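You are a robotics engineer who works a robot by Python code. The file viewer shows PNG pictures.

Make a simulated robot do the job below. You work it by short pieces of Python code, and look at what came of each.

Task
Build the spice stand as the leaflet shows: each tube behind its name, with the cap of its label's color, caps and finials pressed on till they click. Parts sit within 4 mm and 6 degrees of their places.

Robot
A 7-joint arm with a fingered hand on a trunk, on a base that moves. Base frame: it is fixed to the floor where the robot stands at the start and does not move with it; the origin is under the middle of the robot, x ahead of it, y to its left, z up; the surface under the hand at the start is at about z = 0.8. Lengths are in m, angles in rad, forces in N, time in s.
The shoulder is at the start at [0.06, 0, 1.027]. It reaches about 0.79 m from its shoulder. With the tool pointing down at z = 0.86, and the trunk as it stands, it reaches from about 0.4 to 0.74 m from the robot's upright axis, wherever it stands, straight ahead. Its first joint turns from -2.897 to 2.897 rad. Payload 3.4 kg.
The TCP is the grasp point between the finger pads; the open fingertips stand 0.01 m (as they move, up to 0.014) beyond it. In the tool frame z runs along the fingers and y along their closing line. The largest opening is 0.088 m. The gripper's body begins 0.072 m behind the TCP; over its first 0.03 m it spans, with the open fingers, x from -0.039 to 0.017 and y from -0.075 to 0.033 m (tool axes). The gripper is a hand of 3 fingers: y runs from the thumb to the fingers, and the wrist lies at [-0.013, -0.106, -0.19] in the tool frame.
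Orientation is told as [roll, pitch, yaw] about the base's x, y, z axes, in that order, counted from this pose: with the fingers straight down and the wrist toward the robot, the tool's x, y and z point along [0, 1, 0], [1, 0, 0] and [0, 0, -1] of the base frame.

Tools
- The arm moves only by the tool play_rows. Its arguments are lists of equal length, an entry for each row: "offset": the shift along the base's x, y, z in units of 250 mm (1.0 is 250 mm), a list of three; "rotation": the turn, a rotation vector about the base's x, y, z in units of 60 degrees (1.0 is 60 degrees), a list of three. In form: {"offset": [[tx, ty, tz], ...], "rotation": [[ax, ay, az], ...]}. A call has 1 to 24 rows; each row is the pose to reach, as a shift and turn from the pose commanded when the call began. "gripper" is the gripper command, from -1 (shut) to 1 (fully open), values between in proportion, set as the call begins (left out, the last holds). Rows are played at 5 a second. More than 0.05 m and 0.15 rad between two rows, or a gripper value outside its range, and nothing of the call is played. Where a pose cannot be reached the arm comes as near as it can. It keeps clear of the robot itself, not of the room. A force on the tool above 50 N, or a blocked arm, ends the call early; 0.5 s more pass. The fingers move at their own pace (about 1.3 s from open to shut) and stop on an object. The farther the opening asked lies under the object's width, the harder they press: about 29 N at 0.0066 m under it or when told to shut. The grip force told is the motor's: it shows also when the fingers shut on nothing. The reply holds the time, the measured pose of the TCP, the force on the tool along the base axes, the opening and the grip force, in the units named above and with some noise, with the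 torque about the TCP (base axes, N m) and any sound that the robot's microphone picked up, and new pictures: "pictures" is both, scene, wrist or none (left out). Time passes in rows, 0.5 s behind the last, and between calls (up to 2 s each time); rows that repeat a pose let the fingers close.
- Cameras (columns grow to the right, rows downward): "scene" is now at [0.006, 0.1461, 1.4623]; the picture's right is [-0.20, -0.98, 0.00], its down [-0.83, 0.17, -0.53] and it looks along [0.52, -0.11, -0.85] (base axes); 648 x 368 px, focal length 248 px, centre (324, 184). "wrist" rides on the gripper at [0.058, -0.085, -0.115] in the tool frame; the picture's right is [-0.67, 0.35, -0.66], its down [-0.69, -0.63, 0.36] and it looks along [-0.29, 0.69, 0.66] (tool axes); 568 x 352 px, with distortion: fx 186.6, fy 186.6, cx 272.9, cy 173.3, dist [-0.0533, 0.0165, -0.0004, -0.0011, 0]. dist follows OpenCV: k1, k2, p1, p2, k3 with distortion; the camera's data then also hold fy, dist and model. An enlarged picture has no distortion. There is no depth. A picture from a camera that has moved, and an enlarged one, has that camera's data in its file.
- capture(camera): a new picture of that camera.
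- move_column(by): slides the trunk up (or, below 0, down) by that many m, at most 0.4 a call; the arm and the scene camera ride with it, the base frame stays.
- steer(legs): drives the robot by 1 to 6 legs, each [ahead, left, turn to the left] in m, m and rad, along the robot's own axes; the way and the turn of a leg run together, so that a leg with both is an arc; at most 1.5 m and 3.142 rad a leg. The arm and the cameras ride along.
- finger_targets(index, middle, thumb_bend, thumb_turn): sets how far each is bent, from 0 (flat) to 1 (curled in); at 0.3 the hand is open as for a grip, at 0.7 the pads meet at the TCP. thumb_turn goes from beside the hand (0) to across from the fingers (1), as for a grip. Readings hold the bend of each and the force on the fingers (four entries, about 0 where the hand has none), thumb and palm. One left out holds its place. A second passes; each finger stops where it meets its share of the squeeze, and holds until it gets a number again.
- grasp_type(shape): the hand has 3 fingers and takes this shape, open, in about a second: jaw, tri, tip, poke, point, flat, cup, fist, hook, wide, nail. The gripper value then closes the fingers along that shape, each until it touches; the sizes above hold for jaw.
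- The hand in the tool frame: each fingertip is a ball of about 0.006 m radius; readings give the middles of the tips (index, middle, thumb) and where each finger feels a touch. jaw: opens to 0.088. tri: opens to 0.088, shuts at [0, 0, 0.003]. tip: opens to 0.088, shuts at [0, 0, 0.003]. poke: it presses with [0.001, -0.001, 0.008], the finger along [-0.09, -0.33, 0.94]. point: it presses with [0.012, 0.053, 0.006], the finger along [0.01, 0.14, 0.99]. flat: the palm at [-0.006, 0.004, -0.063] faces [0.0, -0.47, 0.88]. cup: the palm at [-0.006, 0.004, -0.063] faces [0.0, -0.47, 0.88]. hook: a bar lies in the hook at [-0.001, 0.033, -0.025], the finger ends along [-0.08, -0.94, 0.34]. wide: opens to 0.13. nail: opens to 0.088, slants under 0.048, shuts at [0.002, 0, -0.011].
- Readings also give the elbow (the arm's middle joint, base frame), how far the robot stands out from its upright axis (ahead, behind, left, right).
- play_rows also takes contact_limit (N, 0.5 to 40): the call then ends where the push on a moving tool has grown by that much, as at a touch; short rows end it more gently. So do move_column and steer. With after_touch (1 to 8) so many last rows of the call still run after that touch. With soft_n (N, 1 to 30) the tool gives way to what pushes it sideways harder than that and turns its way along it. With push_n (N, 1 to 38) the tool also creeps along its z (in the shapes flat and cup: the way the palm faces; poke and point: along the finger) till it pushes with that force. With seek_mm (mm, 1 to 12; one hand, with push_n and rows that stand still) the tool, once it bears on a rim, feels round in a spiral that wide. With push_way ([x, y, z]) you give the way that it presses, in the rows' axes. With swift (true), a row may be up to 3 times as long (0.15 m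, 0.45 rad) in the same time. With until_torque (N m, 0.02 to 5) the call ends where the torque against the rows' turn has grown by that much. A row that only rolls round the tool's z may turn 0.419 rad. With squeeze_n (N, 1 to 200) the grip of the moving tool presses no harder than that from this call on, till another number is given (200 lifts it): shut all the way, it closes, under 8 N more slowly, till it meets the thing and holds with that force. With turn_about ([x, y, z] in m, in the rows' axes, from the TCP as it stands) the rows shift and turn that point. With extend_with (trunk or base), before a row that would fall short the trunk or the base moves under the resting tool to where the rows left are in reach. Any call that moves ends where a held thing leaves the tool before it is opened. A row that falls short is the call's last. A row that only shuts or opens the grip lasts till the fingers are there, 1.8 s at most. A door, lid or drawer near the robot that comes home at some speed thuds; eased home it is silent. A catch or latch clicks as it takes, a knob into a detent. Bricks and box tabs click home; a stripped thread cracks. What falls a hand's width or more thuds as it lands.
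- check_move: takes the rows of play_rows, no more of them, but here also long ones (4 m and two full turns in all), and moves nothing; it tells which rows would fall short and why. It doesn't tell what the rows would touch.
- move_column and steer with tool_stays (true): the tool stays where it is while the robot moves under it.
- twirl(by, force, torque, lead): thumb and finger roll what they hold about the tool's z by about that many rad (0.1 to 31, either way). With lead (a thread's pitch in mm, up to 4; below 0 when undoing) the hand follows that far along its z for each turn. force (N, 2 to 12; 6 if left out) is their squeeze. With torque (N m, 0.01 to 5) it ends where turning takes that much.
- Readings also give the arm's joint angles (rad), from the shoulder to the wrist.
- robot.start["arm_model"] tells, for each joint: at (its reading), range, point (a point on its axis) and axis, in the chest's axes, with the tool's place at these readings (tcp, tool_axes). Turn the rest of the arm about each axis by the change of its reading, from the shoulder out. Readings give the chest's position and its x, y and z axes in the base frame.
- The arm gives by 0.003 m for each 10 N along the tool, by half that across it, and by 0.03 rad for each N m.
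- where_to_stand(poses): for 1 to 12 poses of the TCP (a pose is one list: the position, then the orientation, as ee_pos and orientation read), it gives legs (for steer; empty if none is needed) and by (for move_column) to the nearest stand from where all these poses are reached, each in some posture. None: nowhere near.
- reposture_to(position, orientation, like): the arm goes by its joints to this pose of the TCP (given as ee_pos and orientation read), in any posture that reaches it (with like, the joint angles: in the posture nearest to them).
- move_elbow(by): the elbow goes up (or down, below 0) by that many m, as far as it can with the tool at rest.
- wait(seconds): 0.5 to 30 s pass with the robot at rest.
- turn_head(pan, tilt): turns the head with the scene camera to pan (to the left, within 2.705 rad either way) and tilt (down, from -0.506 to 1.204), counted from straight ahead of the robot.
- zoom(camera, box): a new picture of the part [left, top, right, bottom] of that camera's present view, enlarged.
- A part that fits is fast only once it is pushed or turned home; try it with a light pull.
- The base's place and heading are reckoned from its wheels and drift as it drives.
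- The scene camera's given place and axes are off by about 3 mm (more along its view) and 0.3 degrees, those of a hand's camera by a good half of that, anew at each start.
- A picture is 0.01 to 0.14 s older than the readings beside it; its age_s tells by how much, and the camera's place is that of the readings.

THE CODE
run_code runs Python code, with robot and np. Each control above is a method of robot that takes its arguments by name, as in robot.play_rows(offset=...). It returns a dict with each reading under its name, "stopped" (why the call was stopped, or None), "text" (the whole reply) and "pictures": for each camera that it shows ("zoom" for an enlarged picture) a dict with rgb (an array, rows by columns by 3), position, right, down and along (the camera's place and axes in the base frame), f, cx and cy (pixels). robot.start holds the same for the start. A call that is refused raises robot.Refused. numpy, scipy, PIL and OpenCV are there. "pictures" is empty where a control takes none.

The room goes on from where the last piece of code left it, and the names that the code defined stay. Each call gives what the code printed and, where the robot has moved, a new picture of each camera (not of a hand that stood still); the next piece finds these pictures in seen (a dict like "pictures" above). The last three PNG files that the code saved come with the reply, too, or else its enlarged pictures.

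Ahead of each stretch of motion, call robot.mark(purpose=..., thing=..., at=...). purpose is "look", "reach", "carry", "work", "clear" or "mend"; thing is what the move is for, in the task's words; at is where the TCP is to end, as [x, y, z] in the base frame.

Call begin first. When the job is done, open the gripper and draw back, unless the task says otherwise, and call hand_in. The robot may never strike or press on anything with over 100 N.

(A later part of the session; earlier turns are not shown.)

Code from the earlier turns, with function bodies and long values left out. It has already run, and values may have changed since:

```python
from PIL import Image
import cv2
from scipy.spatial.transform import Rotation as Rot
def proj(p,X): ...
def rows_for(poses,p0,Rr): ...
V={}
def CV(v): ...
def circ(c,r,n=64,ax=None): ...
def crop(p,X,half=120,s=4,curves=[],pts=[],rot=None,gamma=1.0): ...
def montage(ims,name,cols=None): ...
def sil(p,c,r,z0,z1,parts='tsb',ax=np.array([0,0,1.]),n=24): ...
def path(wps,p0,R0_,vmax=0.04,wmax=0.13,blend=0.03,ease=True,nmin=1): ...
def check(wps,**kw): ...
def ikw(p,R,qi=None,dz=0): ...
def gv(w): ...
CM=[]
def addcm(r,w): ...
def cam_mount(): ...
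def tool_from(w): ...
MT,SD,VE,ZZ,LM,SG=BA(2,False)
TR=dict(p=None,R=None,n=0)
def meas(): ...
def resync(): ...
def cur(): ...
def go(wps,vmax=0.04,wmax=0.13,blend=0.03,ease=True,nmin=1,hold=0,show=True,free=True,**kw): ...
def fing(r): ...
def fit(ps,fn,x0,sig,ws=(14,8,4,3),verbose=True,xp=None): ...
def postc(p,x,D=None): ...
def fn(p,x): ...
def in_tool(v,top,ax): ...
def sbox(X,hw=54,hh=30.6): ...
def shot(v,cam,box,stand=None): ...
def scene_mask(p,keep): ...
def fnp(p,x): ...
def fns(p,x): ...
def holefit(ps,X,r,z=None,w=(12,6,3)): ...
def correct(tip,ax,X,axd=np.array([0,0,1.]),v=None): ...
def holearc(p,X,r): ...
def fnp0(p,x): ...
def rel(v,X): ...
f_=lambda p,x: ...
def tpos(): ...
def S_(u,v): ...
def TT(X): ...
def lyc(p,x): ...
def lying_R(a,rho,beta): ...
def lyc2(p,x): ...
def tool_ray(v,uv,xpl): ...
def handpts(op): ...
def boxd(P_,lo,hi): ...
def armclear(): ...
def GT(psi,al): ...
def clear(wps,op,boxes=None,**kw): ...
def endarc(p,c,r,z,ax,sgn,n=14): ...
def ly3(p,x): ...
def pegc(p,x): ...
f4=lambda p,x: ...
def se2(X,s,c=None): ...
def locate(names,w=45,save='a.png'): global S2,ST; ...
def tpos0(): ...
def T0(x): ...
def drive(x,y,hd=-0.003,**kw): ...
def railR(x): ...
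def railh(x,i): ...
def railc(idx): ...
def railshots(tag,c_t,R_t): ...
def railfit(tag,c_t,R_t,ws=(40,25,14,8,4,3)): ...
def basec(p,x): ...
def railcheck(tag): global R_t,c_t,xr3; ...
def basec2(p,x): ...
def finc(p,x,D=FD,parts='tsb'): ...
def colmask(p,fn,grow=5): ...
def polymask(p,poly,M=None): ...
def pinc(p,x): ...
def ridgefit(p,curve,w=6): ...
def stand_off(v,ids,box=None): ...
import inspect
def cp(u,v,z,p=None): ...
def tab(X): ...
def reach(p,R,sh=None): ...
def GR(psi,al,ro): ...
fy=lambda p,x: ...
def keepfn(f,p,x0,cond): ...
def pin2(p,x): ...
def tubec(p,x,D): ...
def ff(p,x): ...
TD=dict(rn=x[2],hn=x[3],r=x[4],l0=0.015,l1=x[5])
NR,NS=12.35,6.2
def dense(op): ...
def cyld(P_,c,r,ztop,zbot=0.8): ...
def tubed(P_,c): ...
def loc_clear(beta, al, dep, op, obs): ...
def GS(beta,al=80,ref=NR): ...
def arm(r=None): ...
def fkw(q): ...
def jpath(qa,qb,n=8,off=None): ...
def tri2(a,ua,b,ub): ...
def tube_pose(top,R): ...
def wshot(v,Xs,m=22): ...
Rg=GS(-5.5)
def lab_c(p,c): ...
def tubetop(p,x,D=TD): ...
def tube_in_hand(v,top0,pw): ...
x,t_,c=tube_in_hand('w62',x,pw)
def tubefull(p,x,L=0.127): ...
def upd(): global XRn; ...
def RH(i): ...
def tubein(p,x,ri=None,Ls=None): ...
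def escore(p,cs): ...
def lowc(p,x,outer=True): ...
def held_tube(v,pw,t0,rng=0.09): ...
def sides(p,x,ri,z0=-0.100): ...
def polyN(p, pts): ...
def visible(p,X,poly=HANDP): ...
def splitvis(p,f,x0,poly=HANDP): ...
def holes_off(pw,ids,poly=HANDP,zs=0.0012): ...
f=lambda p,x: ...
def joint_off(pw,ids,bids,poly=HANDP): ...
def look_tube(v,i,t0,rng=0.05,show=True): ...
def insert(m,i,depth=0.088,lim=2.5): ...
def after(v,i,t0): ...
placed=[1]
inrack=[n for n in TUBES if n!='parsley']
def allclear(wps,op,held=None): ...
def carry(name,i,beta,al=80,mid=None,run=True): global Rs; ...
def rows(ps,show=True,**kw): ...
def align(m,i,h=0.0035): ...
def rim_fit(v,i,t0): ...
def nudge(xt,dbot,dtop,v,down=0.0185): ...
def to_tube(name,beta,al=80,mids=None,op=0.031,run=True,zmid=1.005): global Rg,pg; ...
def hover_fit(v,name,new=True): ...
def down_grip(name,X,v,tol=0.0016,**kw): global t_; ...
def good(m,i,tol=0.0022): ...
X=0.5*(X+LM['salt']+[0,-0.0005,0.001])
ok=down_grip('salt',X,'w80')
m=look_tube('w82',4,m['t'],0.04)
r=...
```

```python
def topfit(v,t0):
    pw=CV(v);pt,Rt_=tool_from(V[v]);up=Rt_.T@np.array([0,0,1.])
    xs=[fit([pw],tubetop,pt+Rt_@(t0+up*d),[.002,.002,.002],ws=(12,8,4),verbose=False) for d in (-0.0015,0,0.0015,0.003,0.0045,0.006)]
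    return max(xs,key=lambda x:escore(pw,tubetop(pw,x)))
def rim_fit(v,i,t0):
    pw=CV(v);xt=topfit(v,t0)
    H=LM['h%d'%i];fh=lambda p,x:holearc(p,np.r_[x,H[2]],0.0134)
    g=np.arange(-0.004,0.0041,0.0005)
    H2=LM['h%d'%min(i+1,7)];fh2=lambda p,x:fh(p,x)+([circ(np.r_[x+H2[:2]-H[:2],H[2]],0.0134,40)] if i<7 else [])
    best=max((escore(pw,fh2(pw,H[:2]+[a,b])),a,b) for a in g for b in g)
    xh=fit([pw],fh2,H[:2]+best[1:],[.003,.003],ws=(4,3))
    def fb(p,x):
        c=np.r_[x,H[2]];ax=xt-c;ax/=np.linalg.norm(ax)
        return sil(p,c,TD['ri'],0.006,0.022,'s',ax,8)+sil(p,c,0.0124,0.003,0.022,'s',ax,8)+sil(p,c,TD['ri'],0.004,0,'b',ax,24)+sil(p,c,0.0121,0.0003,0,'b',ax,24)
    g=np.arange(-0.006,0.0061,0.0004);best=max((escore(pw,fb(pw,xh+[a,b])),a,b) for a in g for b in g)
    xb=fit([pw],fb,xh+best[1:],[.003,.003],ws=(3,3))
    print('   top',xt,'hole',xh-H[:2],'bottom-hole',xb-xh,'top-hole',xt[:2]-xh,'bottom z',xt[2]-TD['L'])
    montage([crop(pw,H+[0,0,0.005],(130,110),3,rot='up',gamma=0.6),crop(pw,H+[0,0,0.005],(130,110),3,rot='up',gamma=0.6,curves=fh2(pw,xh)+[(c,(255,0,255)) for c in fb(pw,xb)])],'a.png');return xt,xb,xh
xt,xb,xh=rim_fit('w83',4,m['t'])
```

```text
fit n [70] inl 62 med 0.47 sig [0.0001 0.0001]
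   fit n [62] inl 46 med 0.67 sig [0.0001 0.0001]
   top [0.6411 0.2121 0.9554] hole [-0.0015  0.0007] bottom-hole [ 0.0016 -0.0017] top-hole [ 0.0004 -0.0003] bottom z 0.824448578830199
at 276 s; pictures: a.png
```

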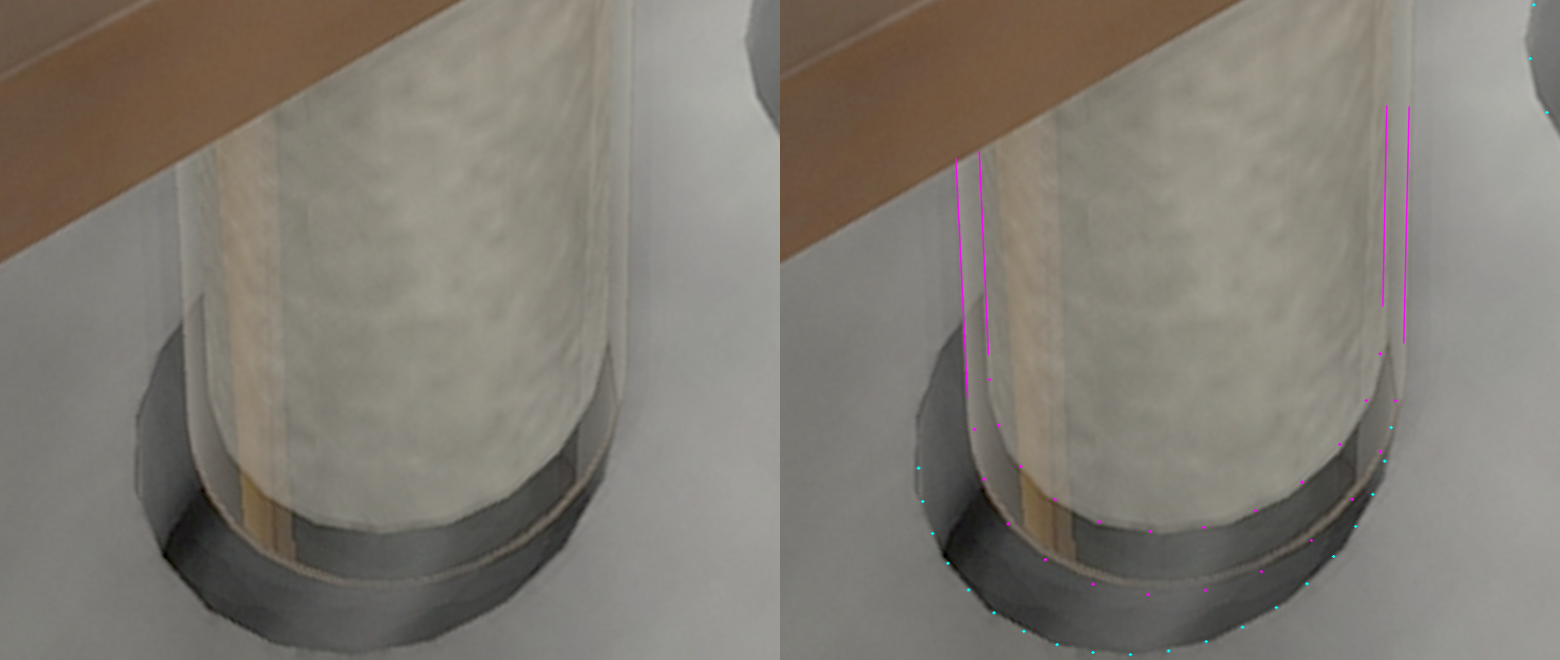

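```python
r=nudge(xt,np.array([-0.0020,0.0018]),np.array([-0.0004,0.0003]),'w83')
t2=in_tool('w83',xt,np.array([0,0,1.]))[0];xt=after('w84',4,t2)
```

```text
t: 278.1 | stopped: None | ee_pos: [0.6388, 0.2096, 0.9151] | orientation: [1.466, 0.028, -0.939] | force: [0.2, 0.0, 0.5] | moment: [-0.02, -0.03, -0.02] | finger_gap: 0.0179 | finger_force: 5.6 | finger forces: [3.1, 2.7, 0.1, 0.0, 5.6, 0.1] | joint angles: [-0.627, 0.609, 0.344, 2.412, 1.332, -1.623, 1.342] | chest position: [0.3277, -0.0905, 1.0279] | robot x, y, heading: [0.3286, -0.0903, 0.415]
   >> touch: [[0.0045, 0.0107, 0.0027], [-0.01, 0.012, 0.0032], [-0.0001, -0.0133, 0.0032]] / joints allow a turn about the tool's z of: [0.873, -0.175] / stops so far: 1
   meas-cmd mm [-0.2  0.2  0.2] deg [-0.32 -0.14 -0.  ]
   tips [[0.0057, 0.0146, 0.0036], [-0.0103, 0.0164, 0.0045], [0.0, -0.0163, 0.002]] bend [0.62, 0.61, 0.61, 1.0]
   went down 18.4
   top [0.6405 0.2129 0.938 ] top - hole [-0.0017  0.0011  0.1154] in tool [ 0.0231 -0.002  -0.0001]
at 278 s; pictures: scene, wrist, a.png
```

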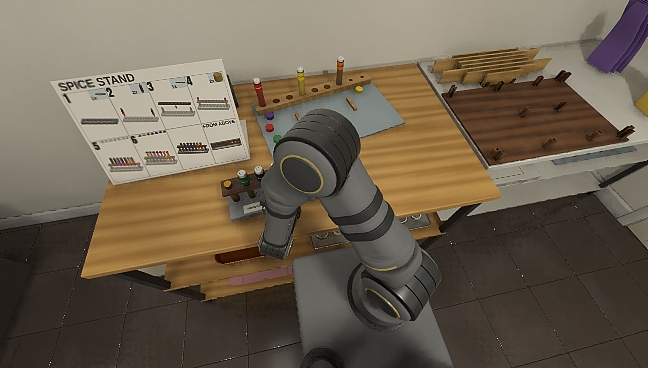

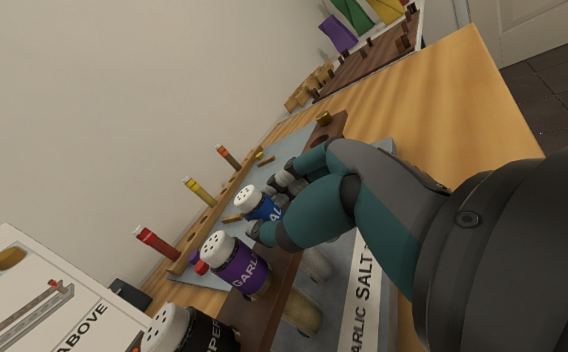

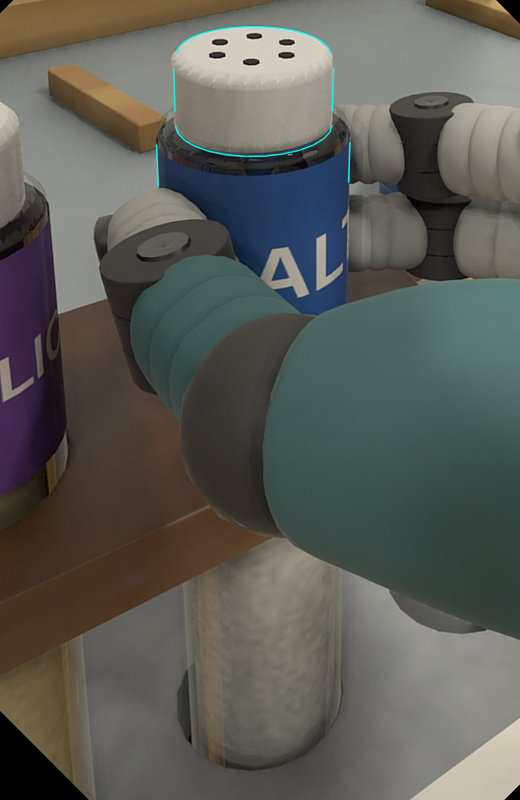

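```python
placed.append(4)
robot.mark(purpose='clear',thing='salt tube',at=list(cur()[0]+[0,0,0.055]))
r=go([cur()],gripper=gv(0.031),free=False);fing(r)
r=to_tube('paprika',21,84,op=0.031,zmid=1.02,run=False)
q=None
for p_,R_ in [(tube_pose(LM['paprika'],Rg)+[0,0,0.04],Rg),(tube_pose(LM['paprika'],Rg),Rg)]:
    q,e,er,P_=ikw(p_,R_,np.array([-0.297,1.246,0.127,0.941,0.871,-0.808,0.733]));print(q.round(2),[tab(x).round(3).tolist() for x in P_[[3,4,5]]])
```

```text
t: 279.3 | stopped: None | ee_pos: [0.639, 0.2093, 0.9146] | orientation: [1.466, 0.028, -0.939] | force: [-0.7, -0.3, 0.3] | moment: [-0.03, -0.02, 0.0] | finger_gap: 0.0278 | finger_force: 0.0 | finger forces: [0.0, 0.0, 0.0, 0.0, 0.0, 0.0] | joint angles: [-0.627, 0.611, 0.344, 2.412, 1.33, -1.623, 1.342] | chest position: [0.3277, -0.0906, 1.0279] | robot x, y, heading: [0.3286, -0.0903, 0.415]
   >> mean force: [-0.02, -0.15, 0.43] / joints allow a turn about the tool's z of: [0.873, -0.175] / stops so far: 1
   meas-cmd mm [ 0.1 -0.2 -0.3] deg [-0.16 -0.05 -0.  ]
   tips [[0.0053, 0.0221, 0.0043], [-0.0103, 0.0212, 0.004], [0.0005, -0.0226, 0.0033]] bend [0.56, 0.56, 0.57, 1.0]
   clear mm {'h2': (22.2, 'body'), 'h3': (0.1, 'thumb'), 'h4': (3.3, 'idx'), 'paprika': (2.6, 'thumb')}
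14 rows: every row is in reach
[-0.32  1.13  0.13  1.04  0.74 -0.7   0.8 ] [[0.555, -0.137, 1.109], [0.649, -0.097, 1.083], [0.807, -0.02, 0.967]]
[-0.33  1.23  0.13  0.98  0.69 -0.73  0.86] [[0.562, -0.134, 1.082], [0.654, -0.095, 1.051], [0.807, -0.02, 0.927]]
at 279 s; pictures: scene, wrist
```

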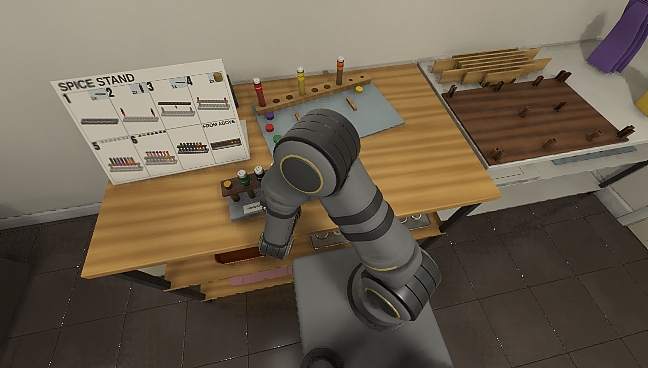

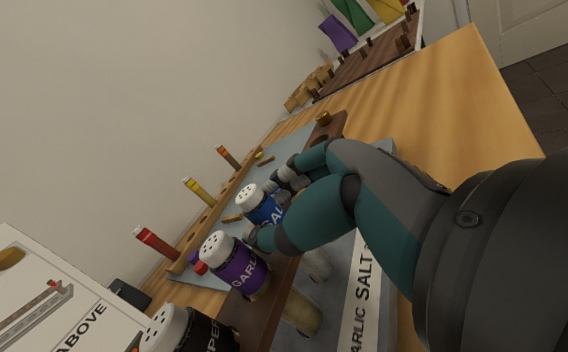

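```python
Rg=GS(21,84);p,R=cur();Rm=Rot.from_matrix([R,Rg]).mean().as_matrix()
mids=[(T0([0.76,-0.06,1.03]),Rm),(T0([0.92,-0.035,1.03]),Rg)]
r=to_tube('paprika',21,84,mids=mids,op=0.031)
X=hover_fit('w85','paprika')
```

```text
clear mm {'h3': (0.1, 'thumb'), 'h4': (3.3, 'idx'), 'paprika': (2.6, 'thumb')}
14 rows: every row is in reach
t: 283.6 | stopped: None | ee_pos: [0.9409, 0.4166, 0.9601] | orientation: [1.466, 0.004, -0.567] | force: [0.1, 0.3, 0.0] | moment: [0.0, 0.02, 0.02] | finger_gap: 0.0285 | finger_force: 0.2 | finger forces: [0.0, 0.0, 0.0, 0.0, 0.1, 0.0] | joint angles: [-0.318, 1.121, 0.131, 1.038, 0.738, -0.688, 0.81] | chest position: [0.3293, -0.0905, 1.0261] | robot x, y, heading: [0.3286, -0.0903, 0.415]
   >> joints allow a turn about the tool's z of: [1.745, -1.571] / stops so far: 1
   meas-cmd mm [ 1.3 -0.4 -0.5] deg [0.13 0.18 0.12]
   elbow(table) [ 0.556 -0.142  1.111] links [[0.321, -0.22, 1.026], [0.557, -0.139, 1.109], [0.651, -0.099, 1.083], [0.81, -0.023, 0.967]]
   fit n [78] inl 72 med 0.6 sig [0.0005 0.0002 0.0007]
   off [ 0.0014 -0.0008 -0.0005] tracked [ 0.0003 -0.0001  0.0001] view-tracked [ 0.0011 -0.0006 -0.0006]
at 284 s; pictures: scene, wrist, a.png
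```

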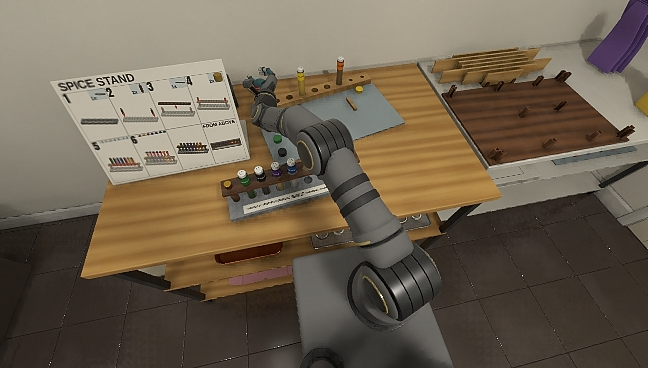

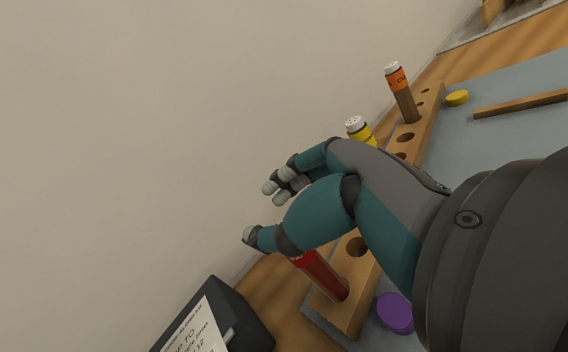

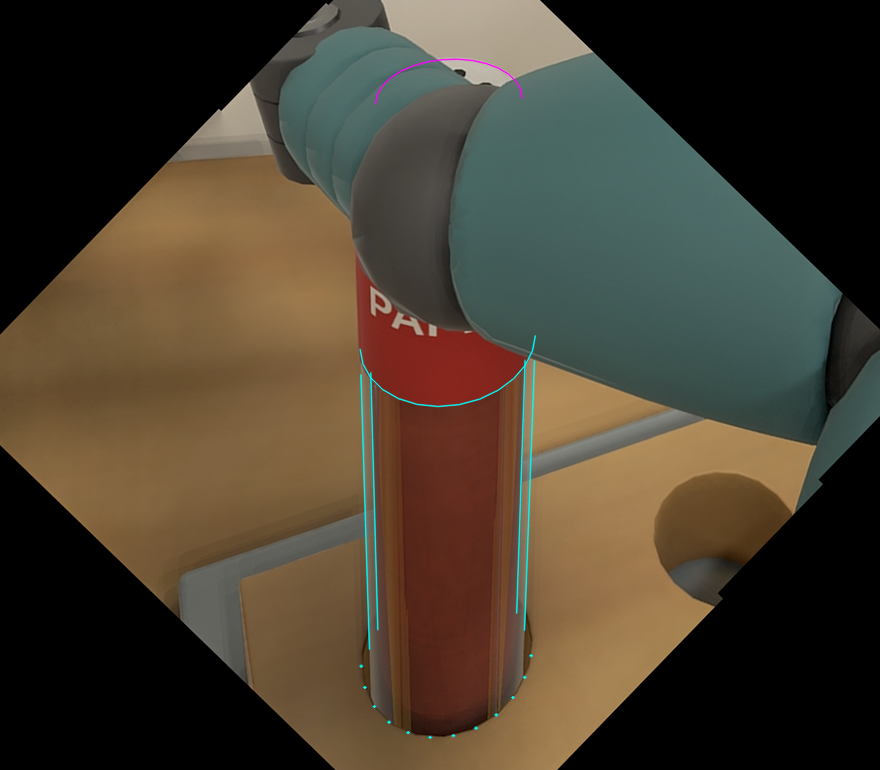

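```python
X=0.5*(X+LM['paprika']+[0,-0.0005,0.001])
ok=down_grip('paprika',X,'w86',gripper=gv(0.035));print(ok)
if ok:
    inrack.remove('paprika');p,R=cur();Rs=GS(15,84,ref=NS);back=-np.r_[R[:2,2],0]
    wps=[(p+[0,0,0.042],R),(p+0.04*back+[0,0,0.1],R),(T0([0.77,0.0,1.035]),Rs)]
    allclear(wps,0.021);r=check(wps)
    if 'every row' in r['text']:
        robot.mark(purpose='carry',thing='paprika tube',at=list(LM['h5']+[0,0,0.095]))
        p0,R0=cur();ps=path(wps[:1],p0,R0,vmax=0.012,ease=False)[:-1]
        TRs=dict(TR);TR.update(p=ps[-1][0]);ps+=path(wps,*cur(),vmax=0.035,blend=0.025);TR.update(TRs)
        r=rows(ps);fing(r);arm()
        if r['finger_force']>3 and r['finger_gap']>0.015 and not r['stopped']:
            r=drive(0.262,-0.353,hd=-0.005)
```

```text
t: 286.1 | stopped: None | ee_pos: [0.9396, 0.415, 0.9182] | orientation: [1.466, 0.004, -0.567] | force: [0.3, -0.5, -0.4] | moment: [-0.02, 0.02, 0.01] | finger_gap: 0.0318 | finger_force: 0.0 | finger forces: [0.0, 0.1, 0.1, 0.0, 0.1, 0.0] | joint angles: [-0.321, 1.222, 0.126, 0.993, 0.684, -0.724, 0.873] | chest position: [0.3293, -0.0904, 1.0261] | robot x, y, heading: [0.3286, -0.0903, 0.415]
   >> joints allow a turn about the tool's z of: [1.745, -1.222] / stops so far: 1
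   meas-cmd mm [ 0.  -1.4 -1.3] deg [0.1  0.23 0.11]
   elbow(table) [ 0.561 -0.132  1.084] links [[0.321, -0.22, 1.026], [0.563, -0.136, 1.083], [0.656, -0.098, 1.052], [0.809, -0.024, 0.926]]
   fit n [47] inl 33 med 0.44 sig [0.0007 0.0003 0.0003]
   top [0.9405 0.4181 0.9408] tool [ 0.022  -0.0015  0.0006] axis at x=0 [ 0.     -0.0014  0.0029]
t: 287.5 | stopped: None | ee_pos: [0.9397, 0.4149, 0.9183] | orientation: [1.466, 0.004, -0.567] | force: [0.2, 1.0, 0.5] | moment: [-0.01, -0.01, -0.02] | finger_gap: 0.0186 | finger_force: 6.0 | finger forces: [4.6, 2.6, 0.0, 0.0, 7.0, 0.0] | joint angles: [-0.321, 1.222, 0.126, 0.993, 0.682, -0.724, 0.873] | chest position: [0.3293, -0.0904, 1.0261] | robot x, y, heading: [0.3286, -0.0903, 0.415]
   >> mean force: [0.08, 0.04, 0.09] / touch: [[0.0051, 0.0112, 0.0036], [-0.009, 0.0114, 0.0046], [0.0004, -0.0133, 0.0036]] / joints allow a turn about the tool's z of: [1.745, -1.222] / stops so far: 1
   meas-cmd mm [ 0.1 -1.1 -0.8] deg [0.07 0.16 0.08]
   tips [[0.0049, 0.015, 0.0038], [-0.0087, 0.0145, 0.0038], [-0.0001, -0.0177, 0.0031]] bend [0.61, 0.61, 0.6, 1.0]
True
   clear mm {}
10 rows: every row is in reach
t: 291.2 | stopped: None | ee_pos: [0.704, 0.3167, 1.0356] | orientation: [1.467, 0.002, -0.779] | force: [0.2, -0.4, -0.9] | moment: [0.0, 0.01, -0.01] | finger_gap: 0.019 | finger_force: 5.8 | finger forces: [3.9, 2.4, 0.0, 0.0, 6.4, 0.0] | joint angles: [-0.52, 0.349, 0.321, 2.122, 1.187, -1.288, 0.833] | chest position: [0.3288, -0.0906, 1.0261] | robot x, y, heading: [0.3286, -0.0903, 0.415]
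   >> touch: [[0.0052, 0.0115, 0.0041], [-0.009, 0.0109, 0.003], [0.0002, -0.0138, 0.0045]] / joints allow a turn about the tool's z of: [1.571, -4.189] / stops so far: 1
   meas-cmd mm [-1.8 -0.6  1. ] deg [ 37.5  -20.13 -13.12]
   tips [[0.0044, 0.015, 0.0027], [-0.0089, 0.0147, 0.0036], [-0.0001, -0.0177, 0.0031]] bend [0.62, 0.62, 0.6, 1.0]
   elbow(table) [ 0.419 -0.15   1.26 ] links [[0.32, -0.22, 1.026], [0.419, -0.152, 1.26], [0.476, -0.083, 1.205], [0.555, 0.028, 1.043]]
t: 292.6 | stopped: None | ee_pos: [0.763, 0.1954, 1.0365] | orientation: [1.468, 0.0, -0.777] | force: [0.1, 0.7, -1.0] | moment: [-0.02, 0.01, 0.01] | finger_gap: 0.0182 | finger_force: 5.6 | finger forces: [3.9, 2.4, 0.0, 0.0, 6.3, 0.0] | joint angles: [-0.52, 0.351, 0.321, 2.121, 1.187, -1.288, 0.831] | chest position: [0.3855, -0.2108, 1.0271] | robot x, y, heading: [0.3862, -0.2149, 0.421]
   >> touch: [[0.0053, 0.0109, 0.0035], [-0.0098, 0.0112, 0.0044], [0.0, -0.0134, 0.0028]] / stops so far: 1
   leg [ 0.003  -0.1351 -0.0003] now [ 0.2615 -0.3551  0.0013]
at 293 s; pictures: scene, wrist, b.png
```

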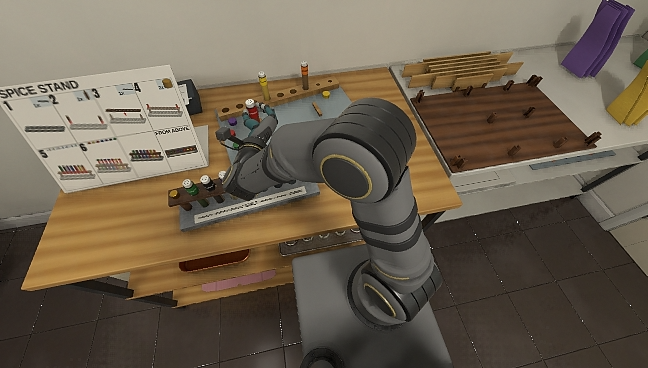

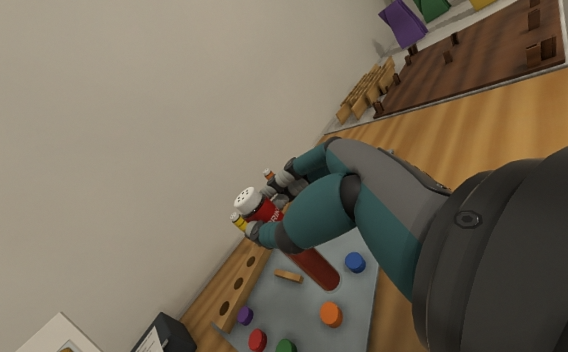

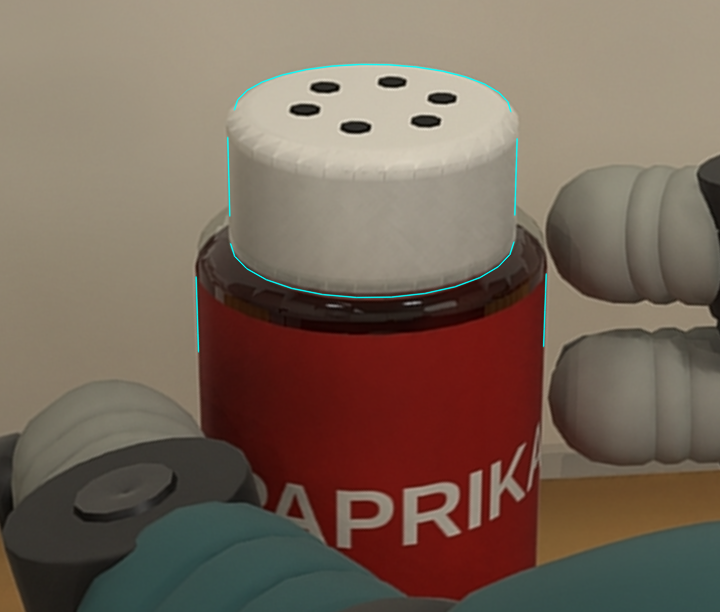

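```python
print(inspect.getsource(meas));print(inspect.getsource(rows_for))
R0=np.array([[0,1.,0],[1,0,0],[0,0,-1]]);resync();print(cur(),Rot.from_matrix(cur()[1]@Rs.T).as_rotvec())
import re
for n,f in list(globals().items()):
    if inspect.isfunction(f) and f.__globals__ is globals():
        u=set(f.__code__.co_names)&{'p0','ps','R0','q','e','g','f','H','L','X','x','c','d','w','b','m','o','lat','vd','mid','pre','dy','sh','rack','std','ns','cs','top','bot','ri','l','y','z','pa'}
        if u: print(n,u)
pc=locate(['cornmeal','cumin','yellow','purple','h5','h6','h7'],save='a.png')
```

```text
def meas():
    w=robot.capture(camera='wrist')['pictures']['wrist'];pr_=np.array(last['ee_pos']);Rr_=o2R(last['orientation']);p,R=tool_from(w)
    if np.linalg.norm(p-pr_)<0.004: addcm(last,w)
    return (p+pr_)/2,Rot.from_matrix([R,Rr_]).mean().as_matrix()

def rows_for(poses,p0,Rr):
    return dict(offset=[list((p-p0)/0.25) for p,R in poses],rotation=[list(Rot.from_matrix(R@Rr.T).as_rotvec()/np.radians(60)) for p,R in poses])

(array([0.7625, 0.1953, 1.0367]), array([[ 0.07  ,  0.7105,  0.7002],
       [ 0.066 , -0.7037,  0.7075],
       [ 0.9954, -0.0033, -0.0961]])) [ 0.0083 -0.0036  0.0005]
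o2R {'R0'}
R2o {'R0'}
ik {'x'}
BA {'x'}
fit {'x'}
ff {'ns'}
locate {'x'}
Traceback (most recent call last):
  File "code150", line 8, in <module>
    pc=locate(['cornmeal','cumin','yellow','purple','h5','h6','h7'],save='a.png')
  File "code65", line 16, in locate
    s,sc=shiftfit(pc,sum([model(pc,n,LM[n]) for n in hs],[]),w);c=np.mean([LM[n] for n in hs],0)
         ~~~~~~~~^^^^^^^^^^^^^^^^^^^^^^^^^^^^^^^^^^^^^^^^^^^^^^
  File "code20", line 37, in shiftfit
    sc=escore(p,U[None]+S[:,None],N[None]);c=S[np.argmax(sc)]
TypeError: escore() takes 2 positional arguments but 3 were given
at 293 s; pictures: 1252_zoom.png, 1253_zoom.png, 1254_zoom.png
```

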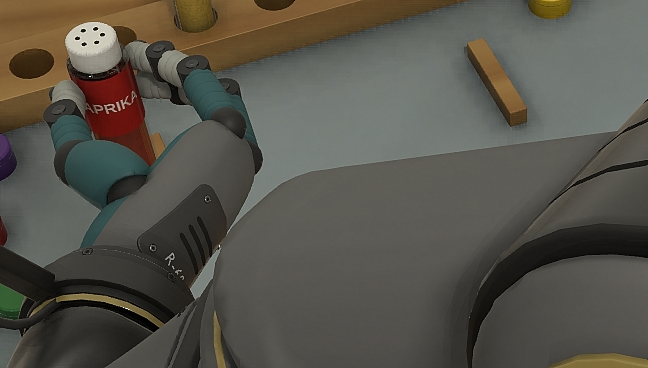

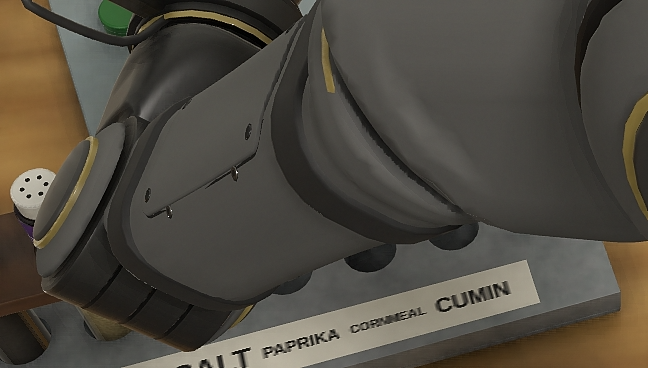

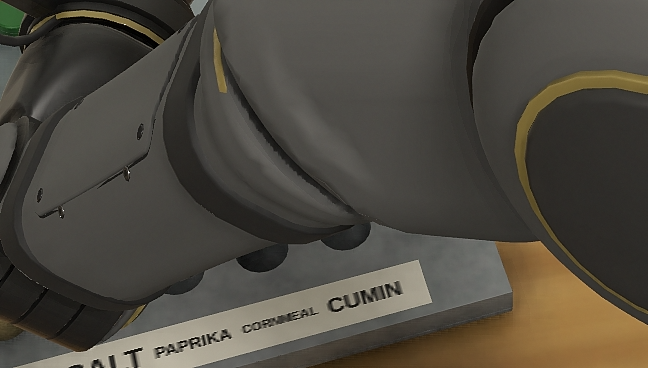

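```python
import linecache
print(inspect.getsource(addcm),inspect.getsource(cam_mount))
src=''.join(linecache.getlines('code20'));i=src.find('def escore');print(src[i:i+700])
# any other functions defined twice?
defs={}
for k in range(1,152):
    for l in linecache.getlines('code%d'%k):
        mm=re.match(r'def (\w+)\(',l)
        if mm: defs.setdefault(mm.group(1),[]).append(k)
print({n:v for n,v in defs.items() if len(v)>1 and max(v)>=110})
```

```text
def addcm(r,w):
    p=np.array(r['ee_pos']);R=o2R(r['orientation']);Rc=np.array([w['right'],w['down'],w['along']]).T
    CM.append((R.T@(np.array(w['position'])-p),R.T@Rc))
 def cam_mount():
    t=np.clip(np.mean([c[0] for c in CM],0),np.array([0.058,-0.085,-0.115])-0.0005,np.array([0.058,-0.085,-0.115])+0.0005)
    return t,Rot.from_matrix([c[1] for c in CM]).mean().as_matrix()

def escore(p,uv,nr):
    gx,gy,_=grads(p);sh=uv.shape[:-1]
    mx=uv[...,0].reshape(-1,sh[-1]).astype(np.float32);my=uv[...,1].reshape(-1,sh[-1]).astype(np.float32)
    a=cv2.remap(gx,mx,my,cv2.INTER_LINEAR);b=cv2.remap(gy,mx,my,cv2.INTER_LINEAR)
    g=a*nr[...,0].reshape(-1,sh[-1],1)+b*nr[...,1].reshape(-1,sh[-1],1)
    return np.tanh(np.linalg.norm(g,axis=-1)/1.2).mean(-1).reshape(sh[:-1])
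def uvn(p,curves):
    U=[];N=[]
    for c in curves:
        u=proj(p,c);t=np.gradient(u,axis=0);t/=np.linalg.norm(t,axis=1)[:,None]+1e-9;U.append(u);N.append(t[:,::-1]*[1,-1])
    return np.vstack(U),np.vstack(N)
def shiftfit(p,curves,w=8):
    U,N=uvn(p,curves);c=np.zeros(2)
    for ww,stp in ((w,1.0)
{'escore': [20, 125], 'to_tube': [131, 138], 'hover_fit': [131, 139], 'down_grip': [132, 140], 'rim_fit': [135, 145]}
at 293 s; pictures: none, as the robot has not moved
```

```python
bad=[k for k,c in enumerate(CM) if np.linalg.norm(c[0]-[0.058,-0.085,-0.115])>0.01];print(len(CM),bad)
for k in bad[::-1]: CM.pop(k)
_esc_new=escore;_ns={};exec(src[i:src.find('def uvn')],globals(),_ns);_esc_old=_ns['escore']
def escore(p,*a): return _esc_old(p,*a) if len(a)==2 else _esc_new(p,*a)
resync();print(cur()[0],np.degrees(Rot.from_matrix(cur()[1]@Rs.T).as_rotvec()))
pc=locate(['cornmeal','cumin','yellow','purple','h6','h7'],save=None)
im=pc['rgb'].copy()
for n in ['cornmeal','cumin','yellow','purple','h6','h7','cNR','cNL']:
    cv2.drawMarker(im,tuple(np.round(proj(pc,LM[n])[0]).astype(int)),(255,0,255),cv2.MARKER_CROSS,12,1)
Image.fromarray(im).save('a.png')
```

```text
126 [123, 124]
[0.7625 0.1956 1.0362] [0.0869 0.0054 0.1679]
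locate L106 [ 0.0037  0.0013 -0.0042] n 4 med 0.15 {}
   robot in table frame [ 0.2609 -0.3561  0.0011]
at 293 s; pictures: a.png
```

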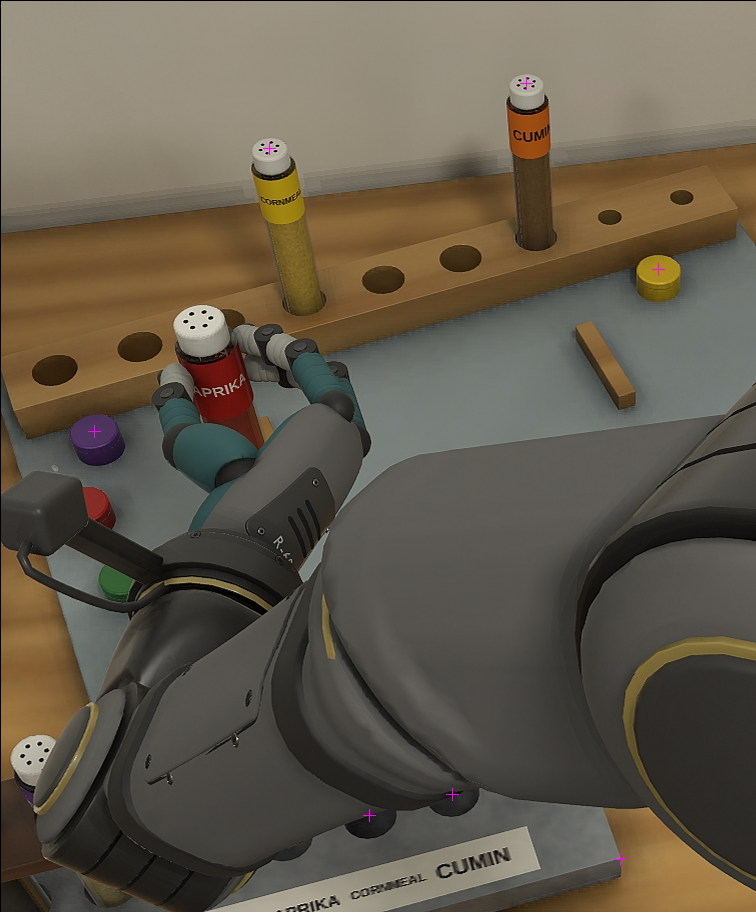

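```python
Rs=GS(15,84,ref=NS);ph=RH(5)+[0,0,0.006+TD['L']]-Rs@t_
wps=[(ph+[0,0,0.016],Rs),(ph,Rs)]
allclear(wps+[(ph-[0,0,0.092],Rs)],0.021);r=check(wps+[(ph-[0,0,0.094],Rs)])
if 'every row' in r['text']:
    robot.mark(purpose='carry',thing='paprika tube',at=list(ph-[0,0,0.091]))
    r=go(wps,vmax=0.028,blend=0.02);fing(r)
    m=look_tube('w87',5,t_,0.09)
```

```text
clear mm {'h4': (8.2, 'thumb')}
7 rows: every row is in reach
t: 294.4 | stopped: None | ee_pos: [0.6625, 0.1699, 1.0078] | orientation: [1.468, 0.003, -0.781] | force: [0.0, -0.2, -0.6] | moment: [-0.02, -0.03, -0.03] | finger_gap: 0.0182 | finger_force: 5.5 | finger forces: [3.8, 2.2, 0.0, 0.0, 6.0, 0.1] | joint angles: [-0.679, 0.335, 0.45, 2.306, 1.377, -1.524, 0.96] | chest position: [0.3851, -0.211, 1.0264] | robot x, y, heading: [0.3861, -0.2148, 0.421]
   >> touch: [[0.0047, 0.0112, 0.0034], [-0.0094, 0.0114, 0.0035], [-0.0002, -0.0143, 0.0032]] / joints allow a turn about the tool's z of: [1.92, -1.92] / stops so far: 1
   meas-cmd mm [-0.2 -2.1 -0.6] deg [0.16 0.05 0.04]
   tips [[0.0047, 0.0146, 0.0031], [-0.0089, 0.0147, 0.0036], [-0.0001, -0.0177, 0.0031]] bend [0.61, 0.61, 0.6, 1.0]
   fit n [92] inl 77 med 0.43 sig [0.0007 0.0002 0.0003 0.0048 0.0015]
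   tilt deg [2.03 2.06] top_t [ 0.0214 -0.0011  0.0034] ax_t [ 0.9986 -0.0023 -0.0534] axis at x=0 [-0.0011  0.0045]
   fit n [135] inl 79 med 0.89 sig [0.0005 0.0001 0.0006 0.0004]
   holes off [-0.001  -0.0011 -0.0009  0.0005] bottom-rail hole [-0.0017 -0.0041  0.0056] bottom - base hole [-0.0023 -0.0049  0.0762]
at 294 s; pictures: scene, wrist, a.png
```

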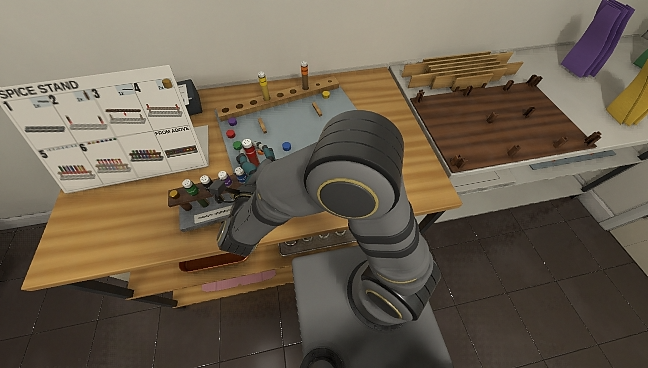

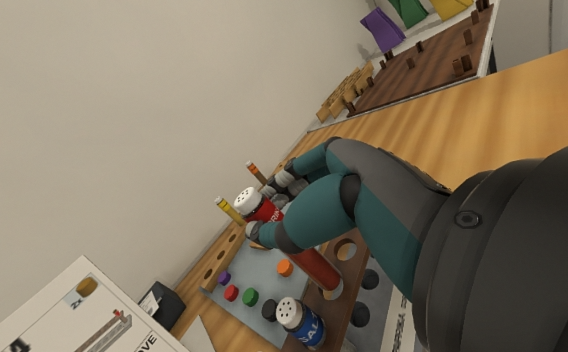

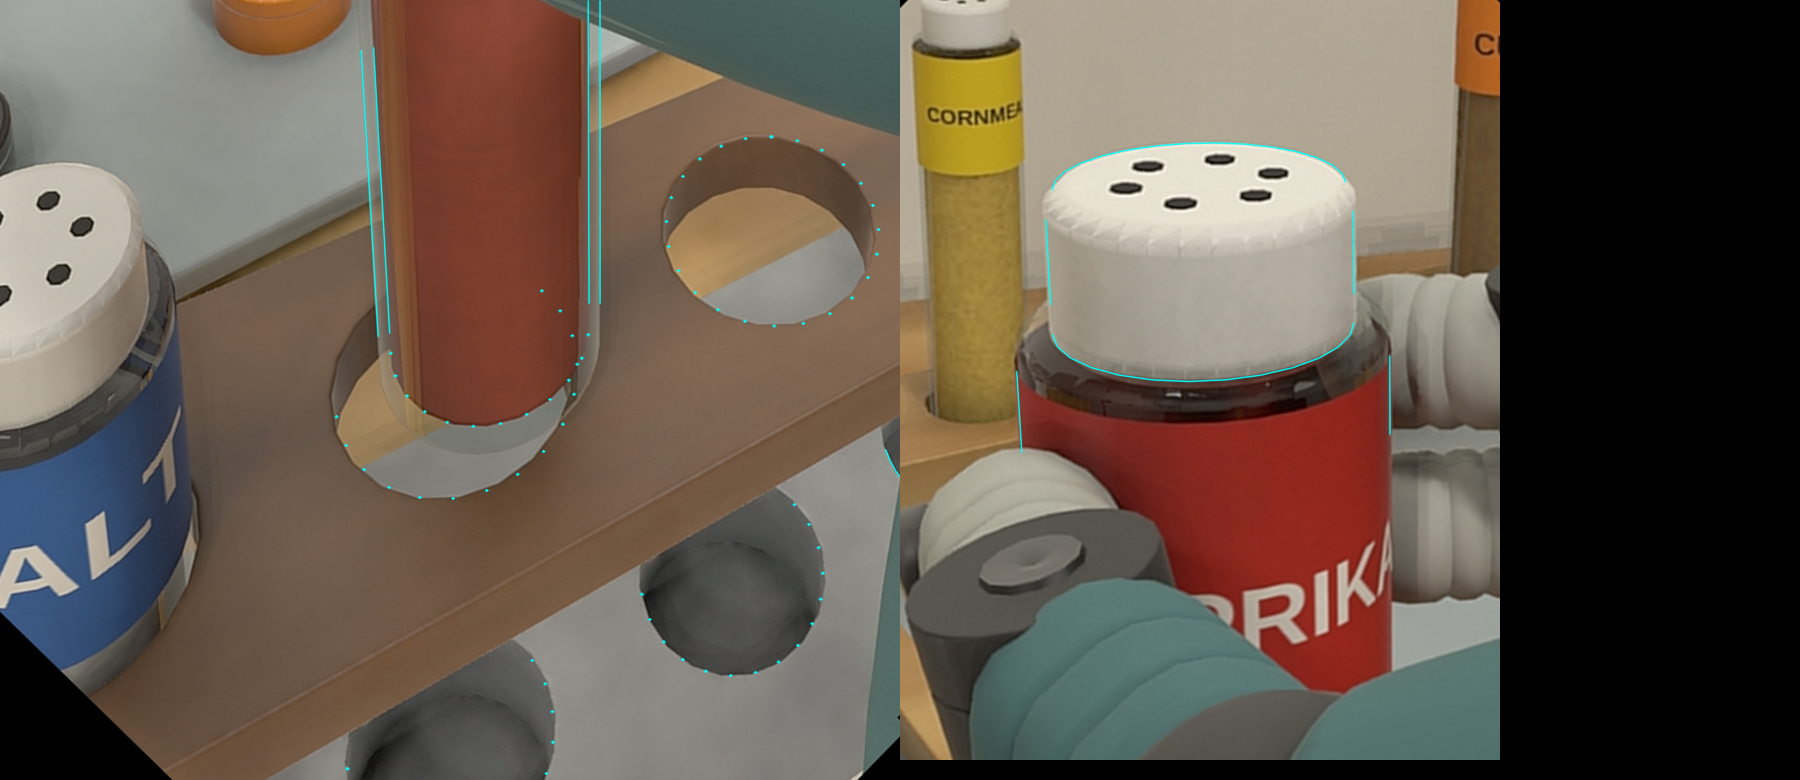

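```python
def stage1(m,i,depth=0.0650):
    tgt=0.5*(RH(i)+np.r_[LM['h%d'%i][:2],RH(i)[2]])+m['o'];tgt[2]=m['bot'][2]-0.001
    pn,Rn=correct(m['bot'],m['ax'],tgt,v=m['v']);h=tgt[2]-(RH(i)[2]+m['o'][2])
    db=np.r_[LM['h%d'%i][:2]-RH(i)[:2],0]*0.4
    r=go([(pn,Rn),(pn-[0,0,h+0.006],Rn),(pn+db-[0,0,h+depth],Rn)],vmax=0.005,wmax=0.012,blend=0.002,ease=False,contact_limit=2.5);fing(r)
    d=pn[2]-h-cur()[0][2];print('   bottom below rail top mm',round(d*1000,1));return r,d
def base_look(v,i,t0,gap):
    pt,Rt_=cur();top=pt+Rt_@t0
    pw=wshot(v,[top+[0,0,0.005],LM['h%d'%i]-[0,0,0.005],LM['h%d'%min(i+1,7)]],30);xt=topfit(v,t0)
    H=LM['h%d'%i];fh=lambda p,x:holearc(p,np.r_[x,H[2]],0.0134)
    g=np.arange(-0.004,0.0041,0.0005)
    H2=LM['h%d'%min(i+1,7)];fh2=lambda p,x:fh(p,x)+([circ(np.r_[x+H2[:2]-H[:2],H[2]],0.0134,40)] if i<7 else [])
    best=max((escore(pw,fh2(pw,H[:2]+[a,b])),a,b) for a in g for b in g)
    xh=fit([pw],fh2,H[:2]+best[1:],[.003,.003],ws=(4,3))
    def fb(p,x):
        c=np.r_[x,H[2]+gap];ax=xt-c;ax/=np.linalg.norm(ax)
        return sil(p,c,TD['ri'],0.006,0.018,'s',ax,8)+sil(p,c,0.0124,0.003,0.018,'s',ax,8)+sil(p,c,TD['ri'],0.004,0,'b',ax,24)+sil(p,c,0.0121,0.0006,0,'b',ax,24)
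    g=np.arange(-0.005,0.0051,0.0004);best=max((escore(pw,fb(pw,xh+[a,b])),a,b) for a in g for b in g)
    xb=fit([pw],fb,xh+best[1:],[.003,.003],ws=(3,3));t2=in_tool(v,xt,np.array([0,0,1.]))[0]
    print('   top',xt,'in tool',t2,'hole',xh-H[:2],'bottom-hole',xb-xh,'top-hole',xt[:2]-xh,'gap by top',xt[2]-0.9555)
    montage([crop(pw,H+[0,0,0.005],(130,110),3,rot='up',gamma=0.6),crop(pw,H+[0,0,0.005],(130,110),3,rot='up',gamma=0.6,curves=fh2(pw,xh)+[(c,(255,0,255)) for c in fb(pw,xb)])],'b.png');return xt,xb,xh,t2
r=align(m,5);m=look_tube('w88',5,m['t'],0.04)
if good(m,5):
    r,dd=stage1(m,5)
    if dd>0.06: xt,xb,xh,t2=base_look('w89',5,m['t'],0.0685-dd)
```

```text
t: 295.3 | stopped: None | ee_pos: [0.6594, 0.1735, 1.0057] | orientation: [1.511, 0.002, -0.781] | force: [0.5, 0.1, -1.6] | moment: [-0.04, 0.0, 0.01] | finger_gap: 0.0182 | finger_force: 5.7 | finger forces: [3.8, 2.4, 0.0, 0.0, 6.1, 0.0] | joint angles: [-0.693, 0.375, 0.442, 2.297, 1.353, -1.571, 1.014] | chest position: [0.3852, -0.2109, 1.0264] | robot x, y, heading: [0.3862, -0.2148, 0.421]
   >> touch: [[0.0052, 0.0105, 0.0035], [-0.0095, 0.011, 0.0041], [-0.0003, -0.0141, 0.0031]] / joints allow a turn about the tool's z of: [2.443, -2.269] / stops so far: 1
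   meas-cmd mm [-0.6  1.1  0.6] deg [-0.2   0.24  0.03]
   tips [[0.0047, 0.0146, 0.0031], [-0.0089, 0.0147, 0.0036], [-0.0001, -0.0177, 0.0031]] bend [0.61, 0.61, 0.6, 1.0]
   fit n [89] inl 71 med 0.42 sig [0.0008 0.0002 0.0002 0.0056 0.0017]
   tilt deg [0.25 0.38] top_t [ 0.0214 -0.0012  0.0035] ax_t [ 0.9987 -0.0033 -0.0504] axis at x=0 [-0.0011  0.0046]
   fit n [141] inl 86 med 0.95 sig [0.0006 0.0001 0.0007 0.0004]
   holes off [-0.0004 -0.0002 -0.0003  0.0006] bottom-rail hole [-0.0007  0.0001  0.0045] bottom - base hole [-0.0012 -0.0007  0.0751]
t: 299.0 | stopped: None | ee_pos: [0.661, 0.1721, 0.9367] | orientation: [1.523, 0.002, -0.781] | force: [0.2, 0.1, -0.7] | moment: [0.03, 0.02, -0.01] | finger_gap: 0.018 | finger_force: 6.2 | finger forces: [4.1, 1.8, 0.0, 0.0, 6.1, 0.1] | joint angles: [-0.737, 0.654, 0.379, 2.241, 1.272, -1.674, 1.213] | chest position: [0.3852, -0.2108, 1.0264] | robot x, y, heading: [0.3861, -0.2148, 0.421]
   >> touch: [[0.0043, 0.0106, 0.0045], [-0.0102, 0.0114, 0.0053], [0.0, -0.0143, 0.0046]] / joints allow a turn about the tool's z of: [1.571, -3.142] / stops so far: 1
   meas-cmd mm [ 0.1  0.4 -0.3] deg [-0.05 -0.09 -0.02]
   tips [[0.0047, 0.0146, 0.0031], [-0.0089, 0.0147, 0.0036], [-0.0001, -0.0177, 0.0031]] bend [0.62, 0.61, 0.6, 1.0]
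   bottom below rail top mm 65.1
   fit n [81] inl 75 med 0.43 sig [0.0001 0.0001]
   fit n [78] inl 64 med 0.44 sig [0.0001 0.0001]
   top [0.6639 0.176  0.9573] in tool [ 0.0217 -0.0009  0.0036] hole [-0.0009 -0.0002] bottom-hole [0.0004 0.0019] top-hole [0.0009 0.0004] gap by top 0.0017645742023494337
at 299 s; pictures: scene, wrist, a.png, b.png
```

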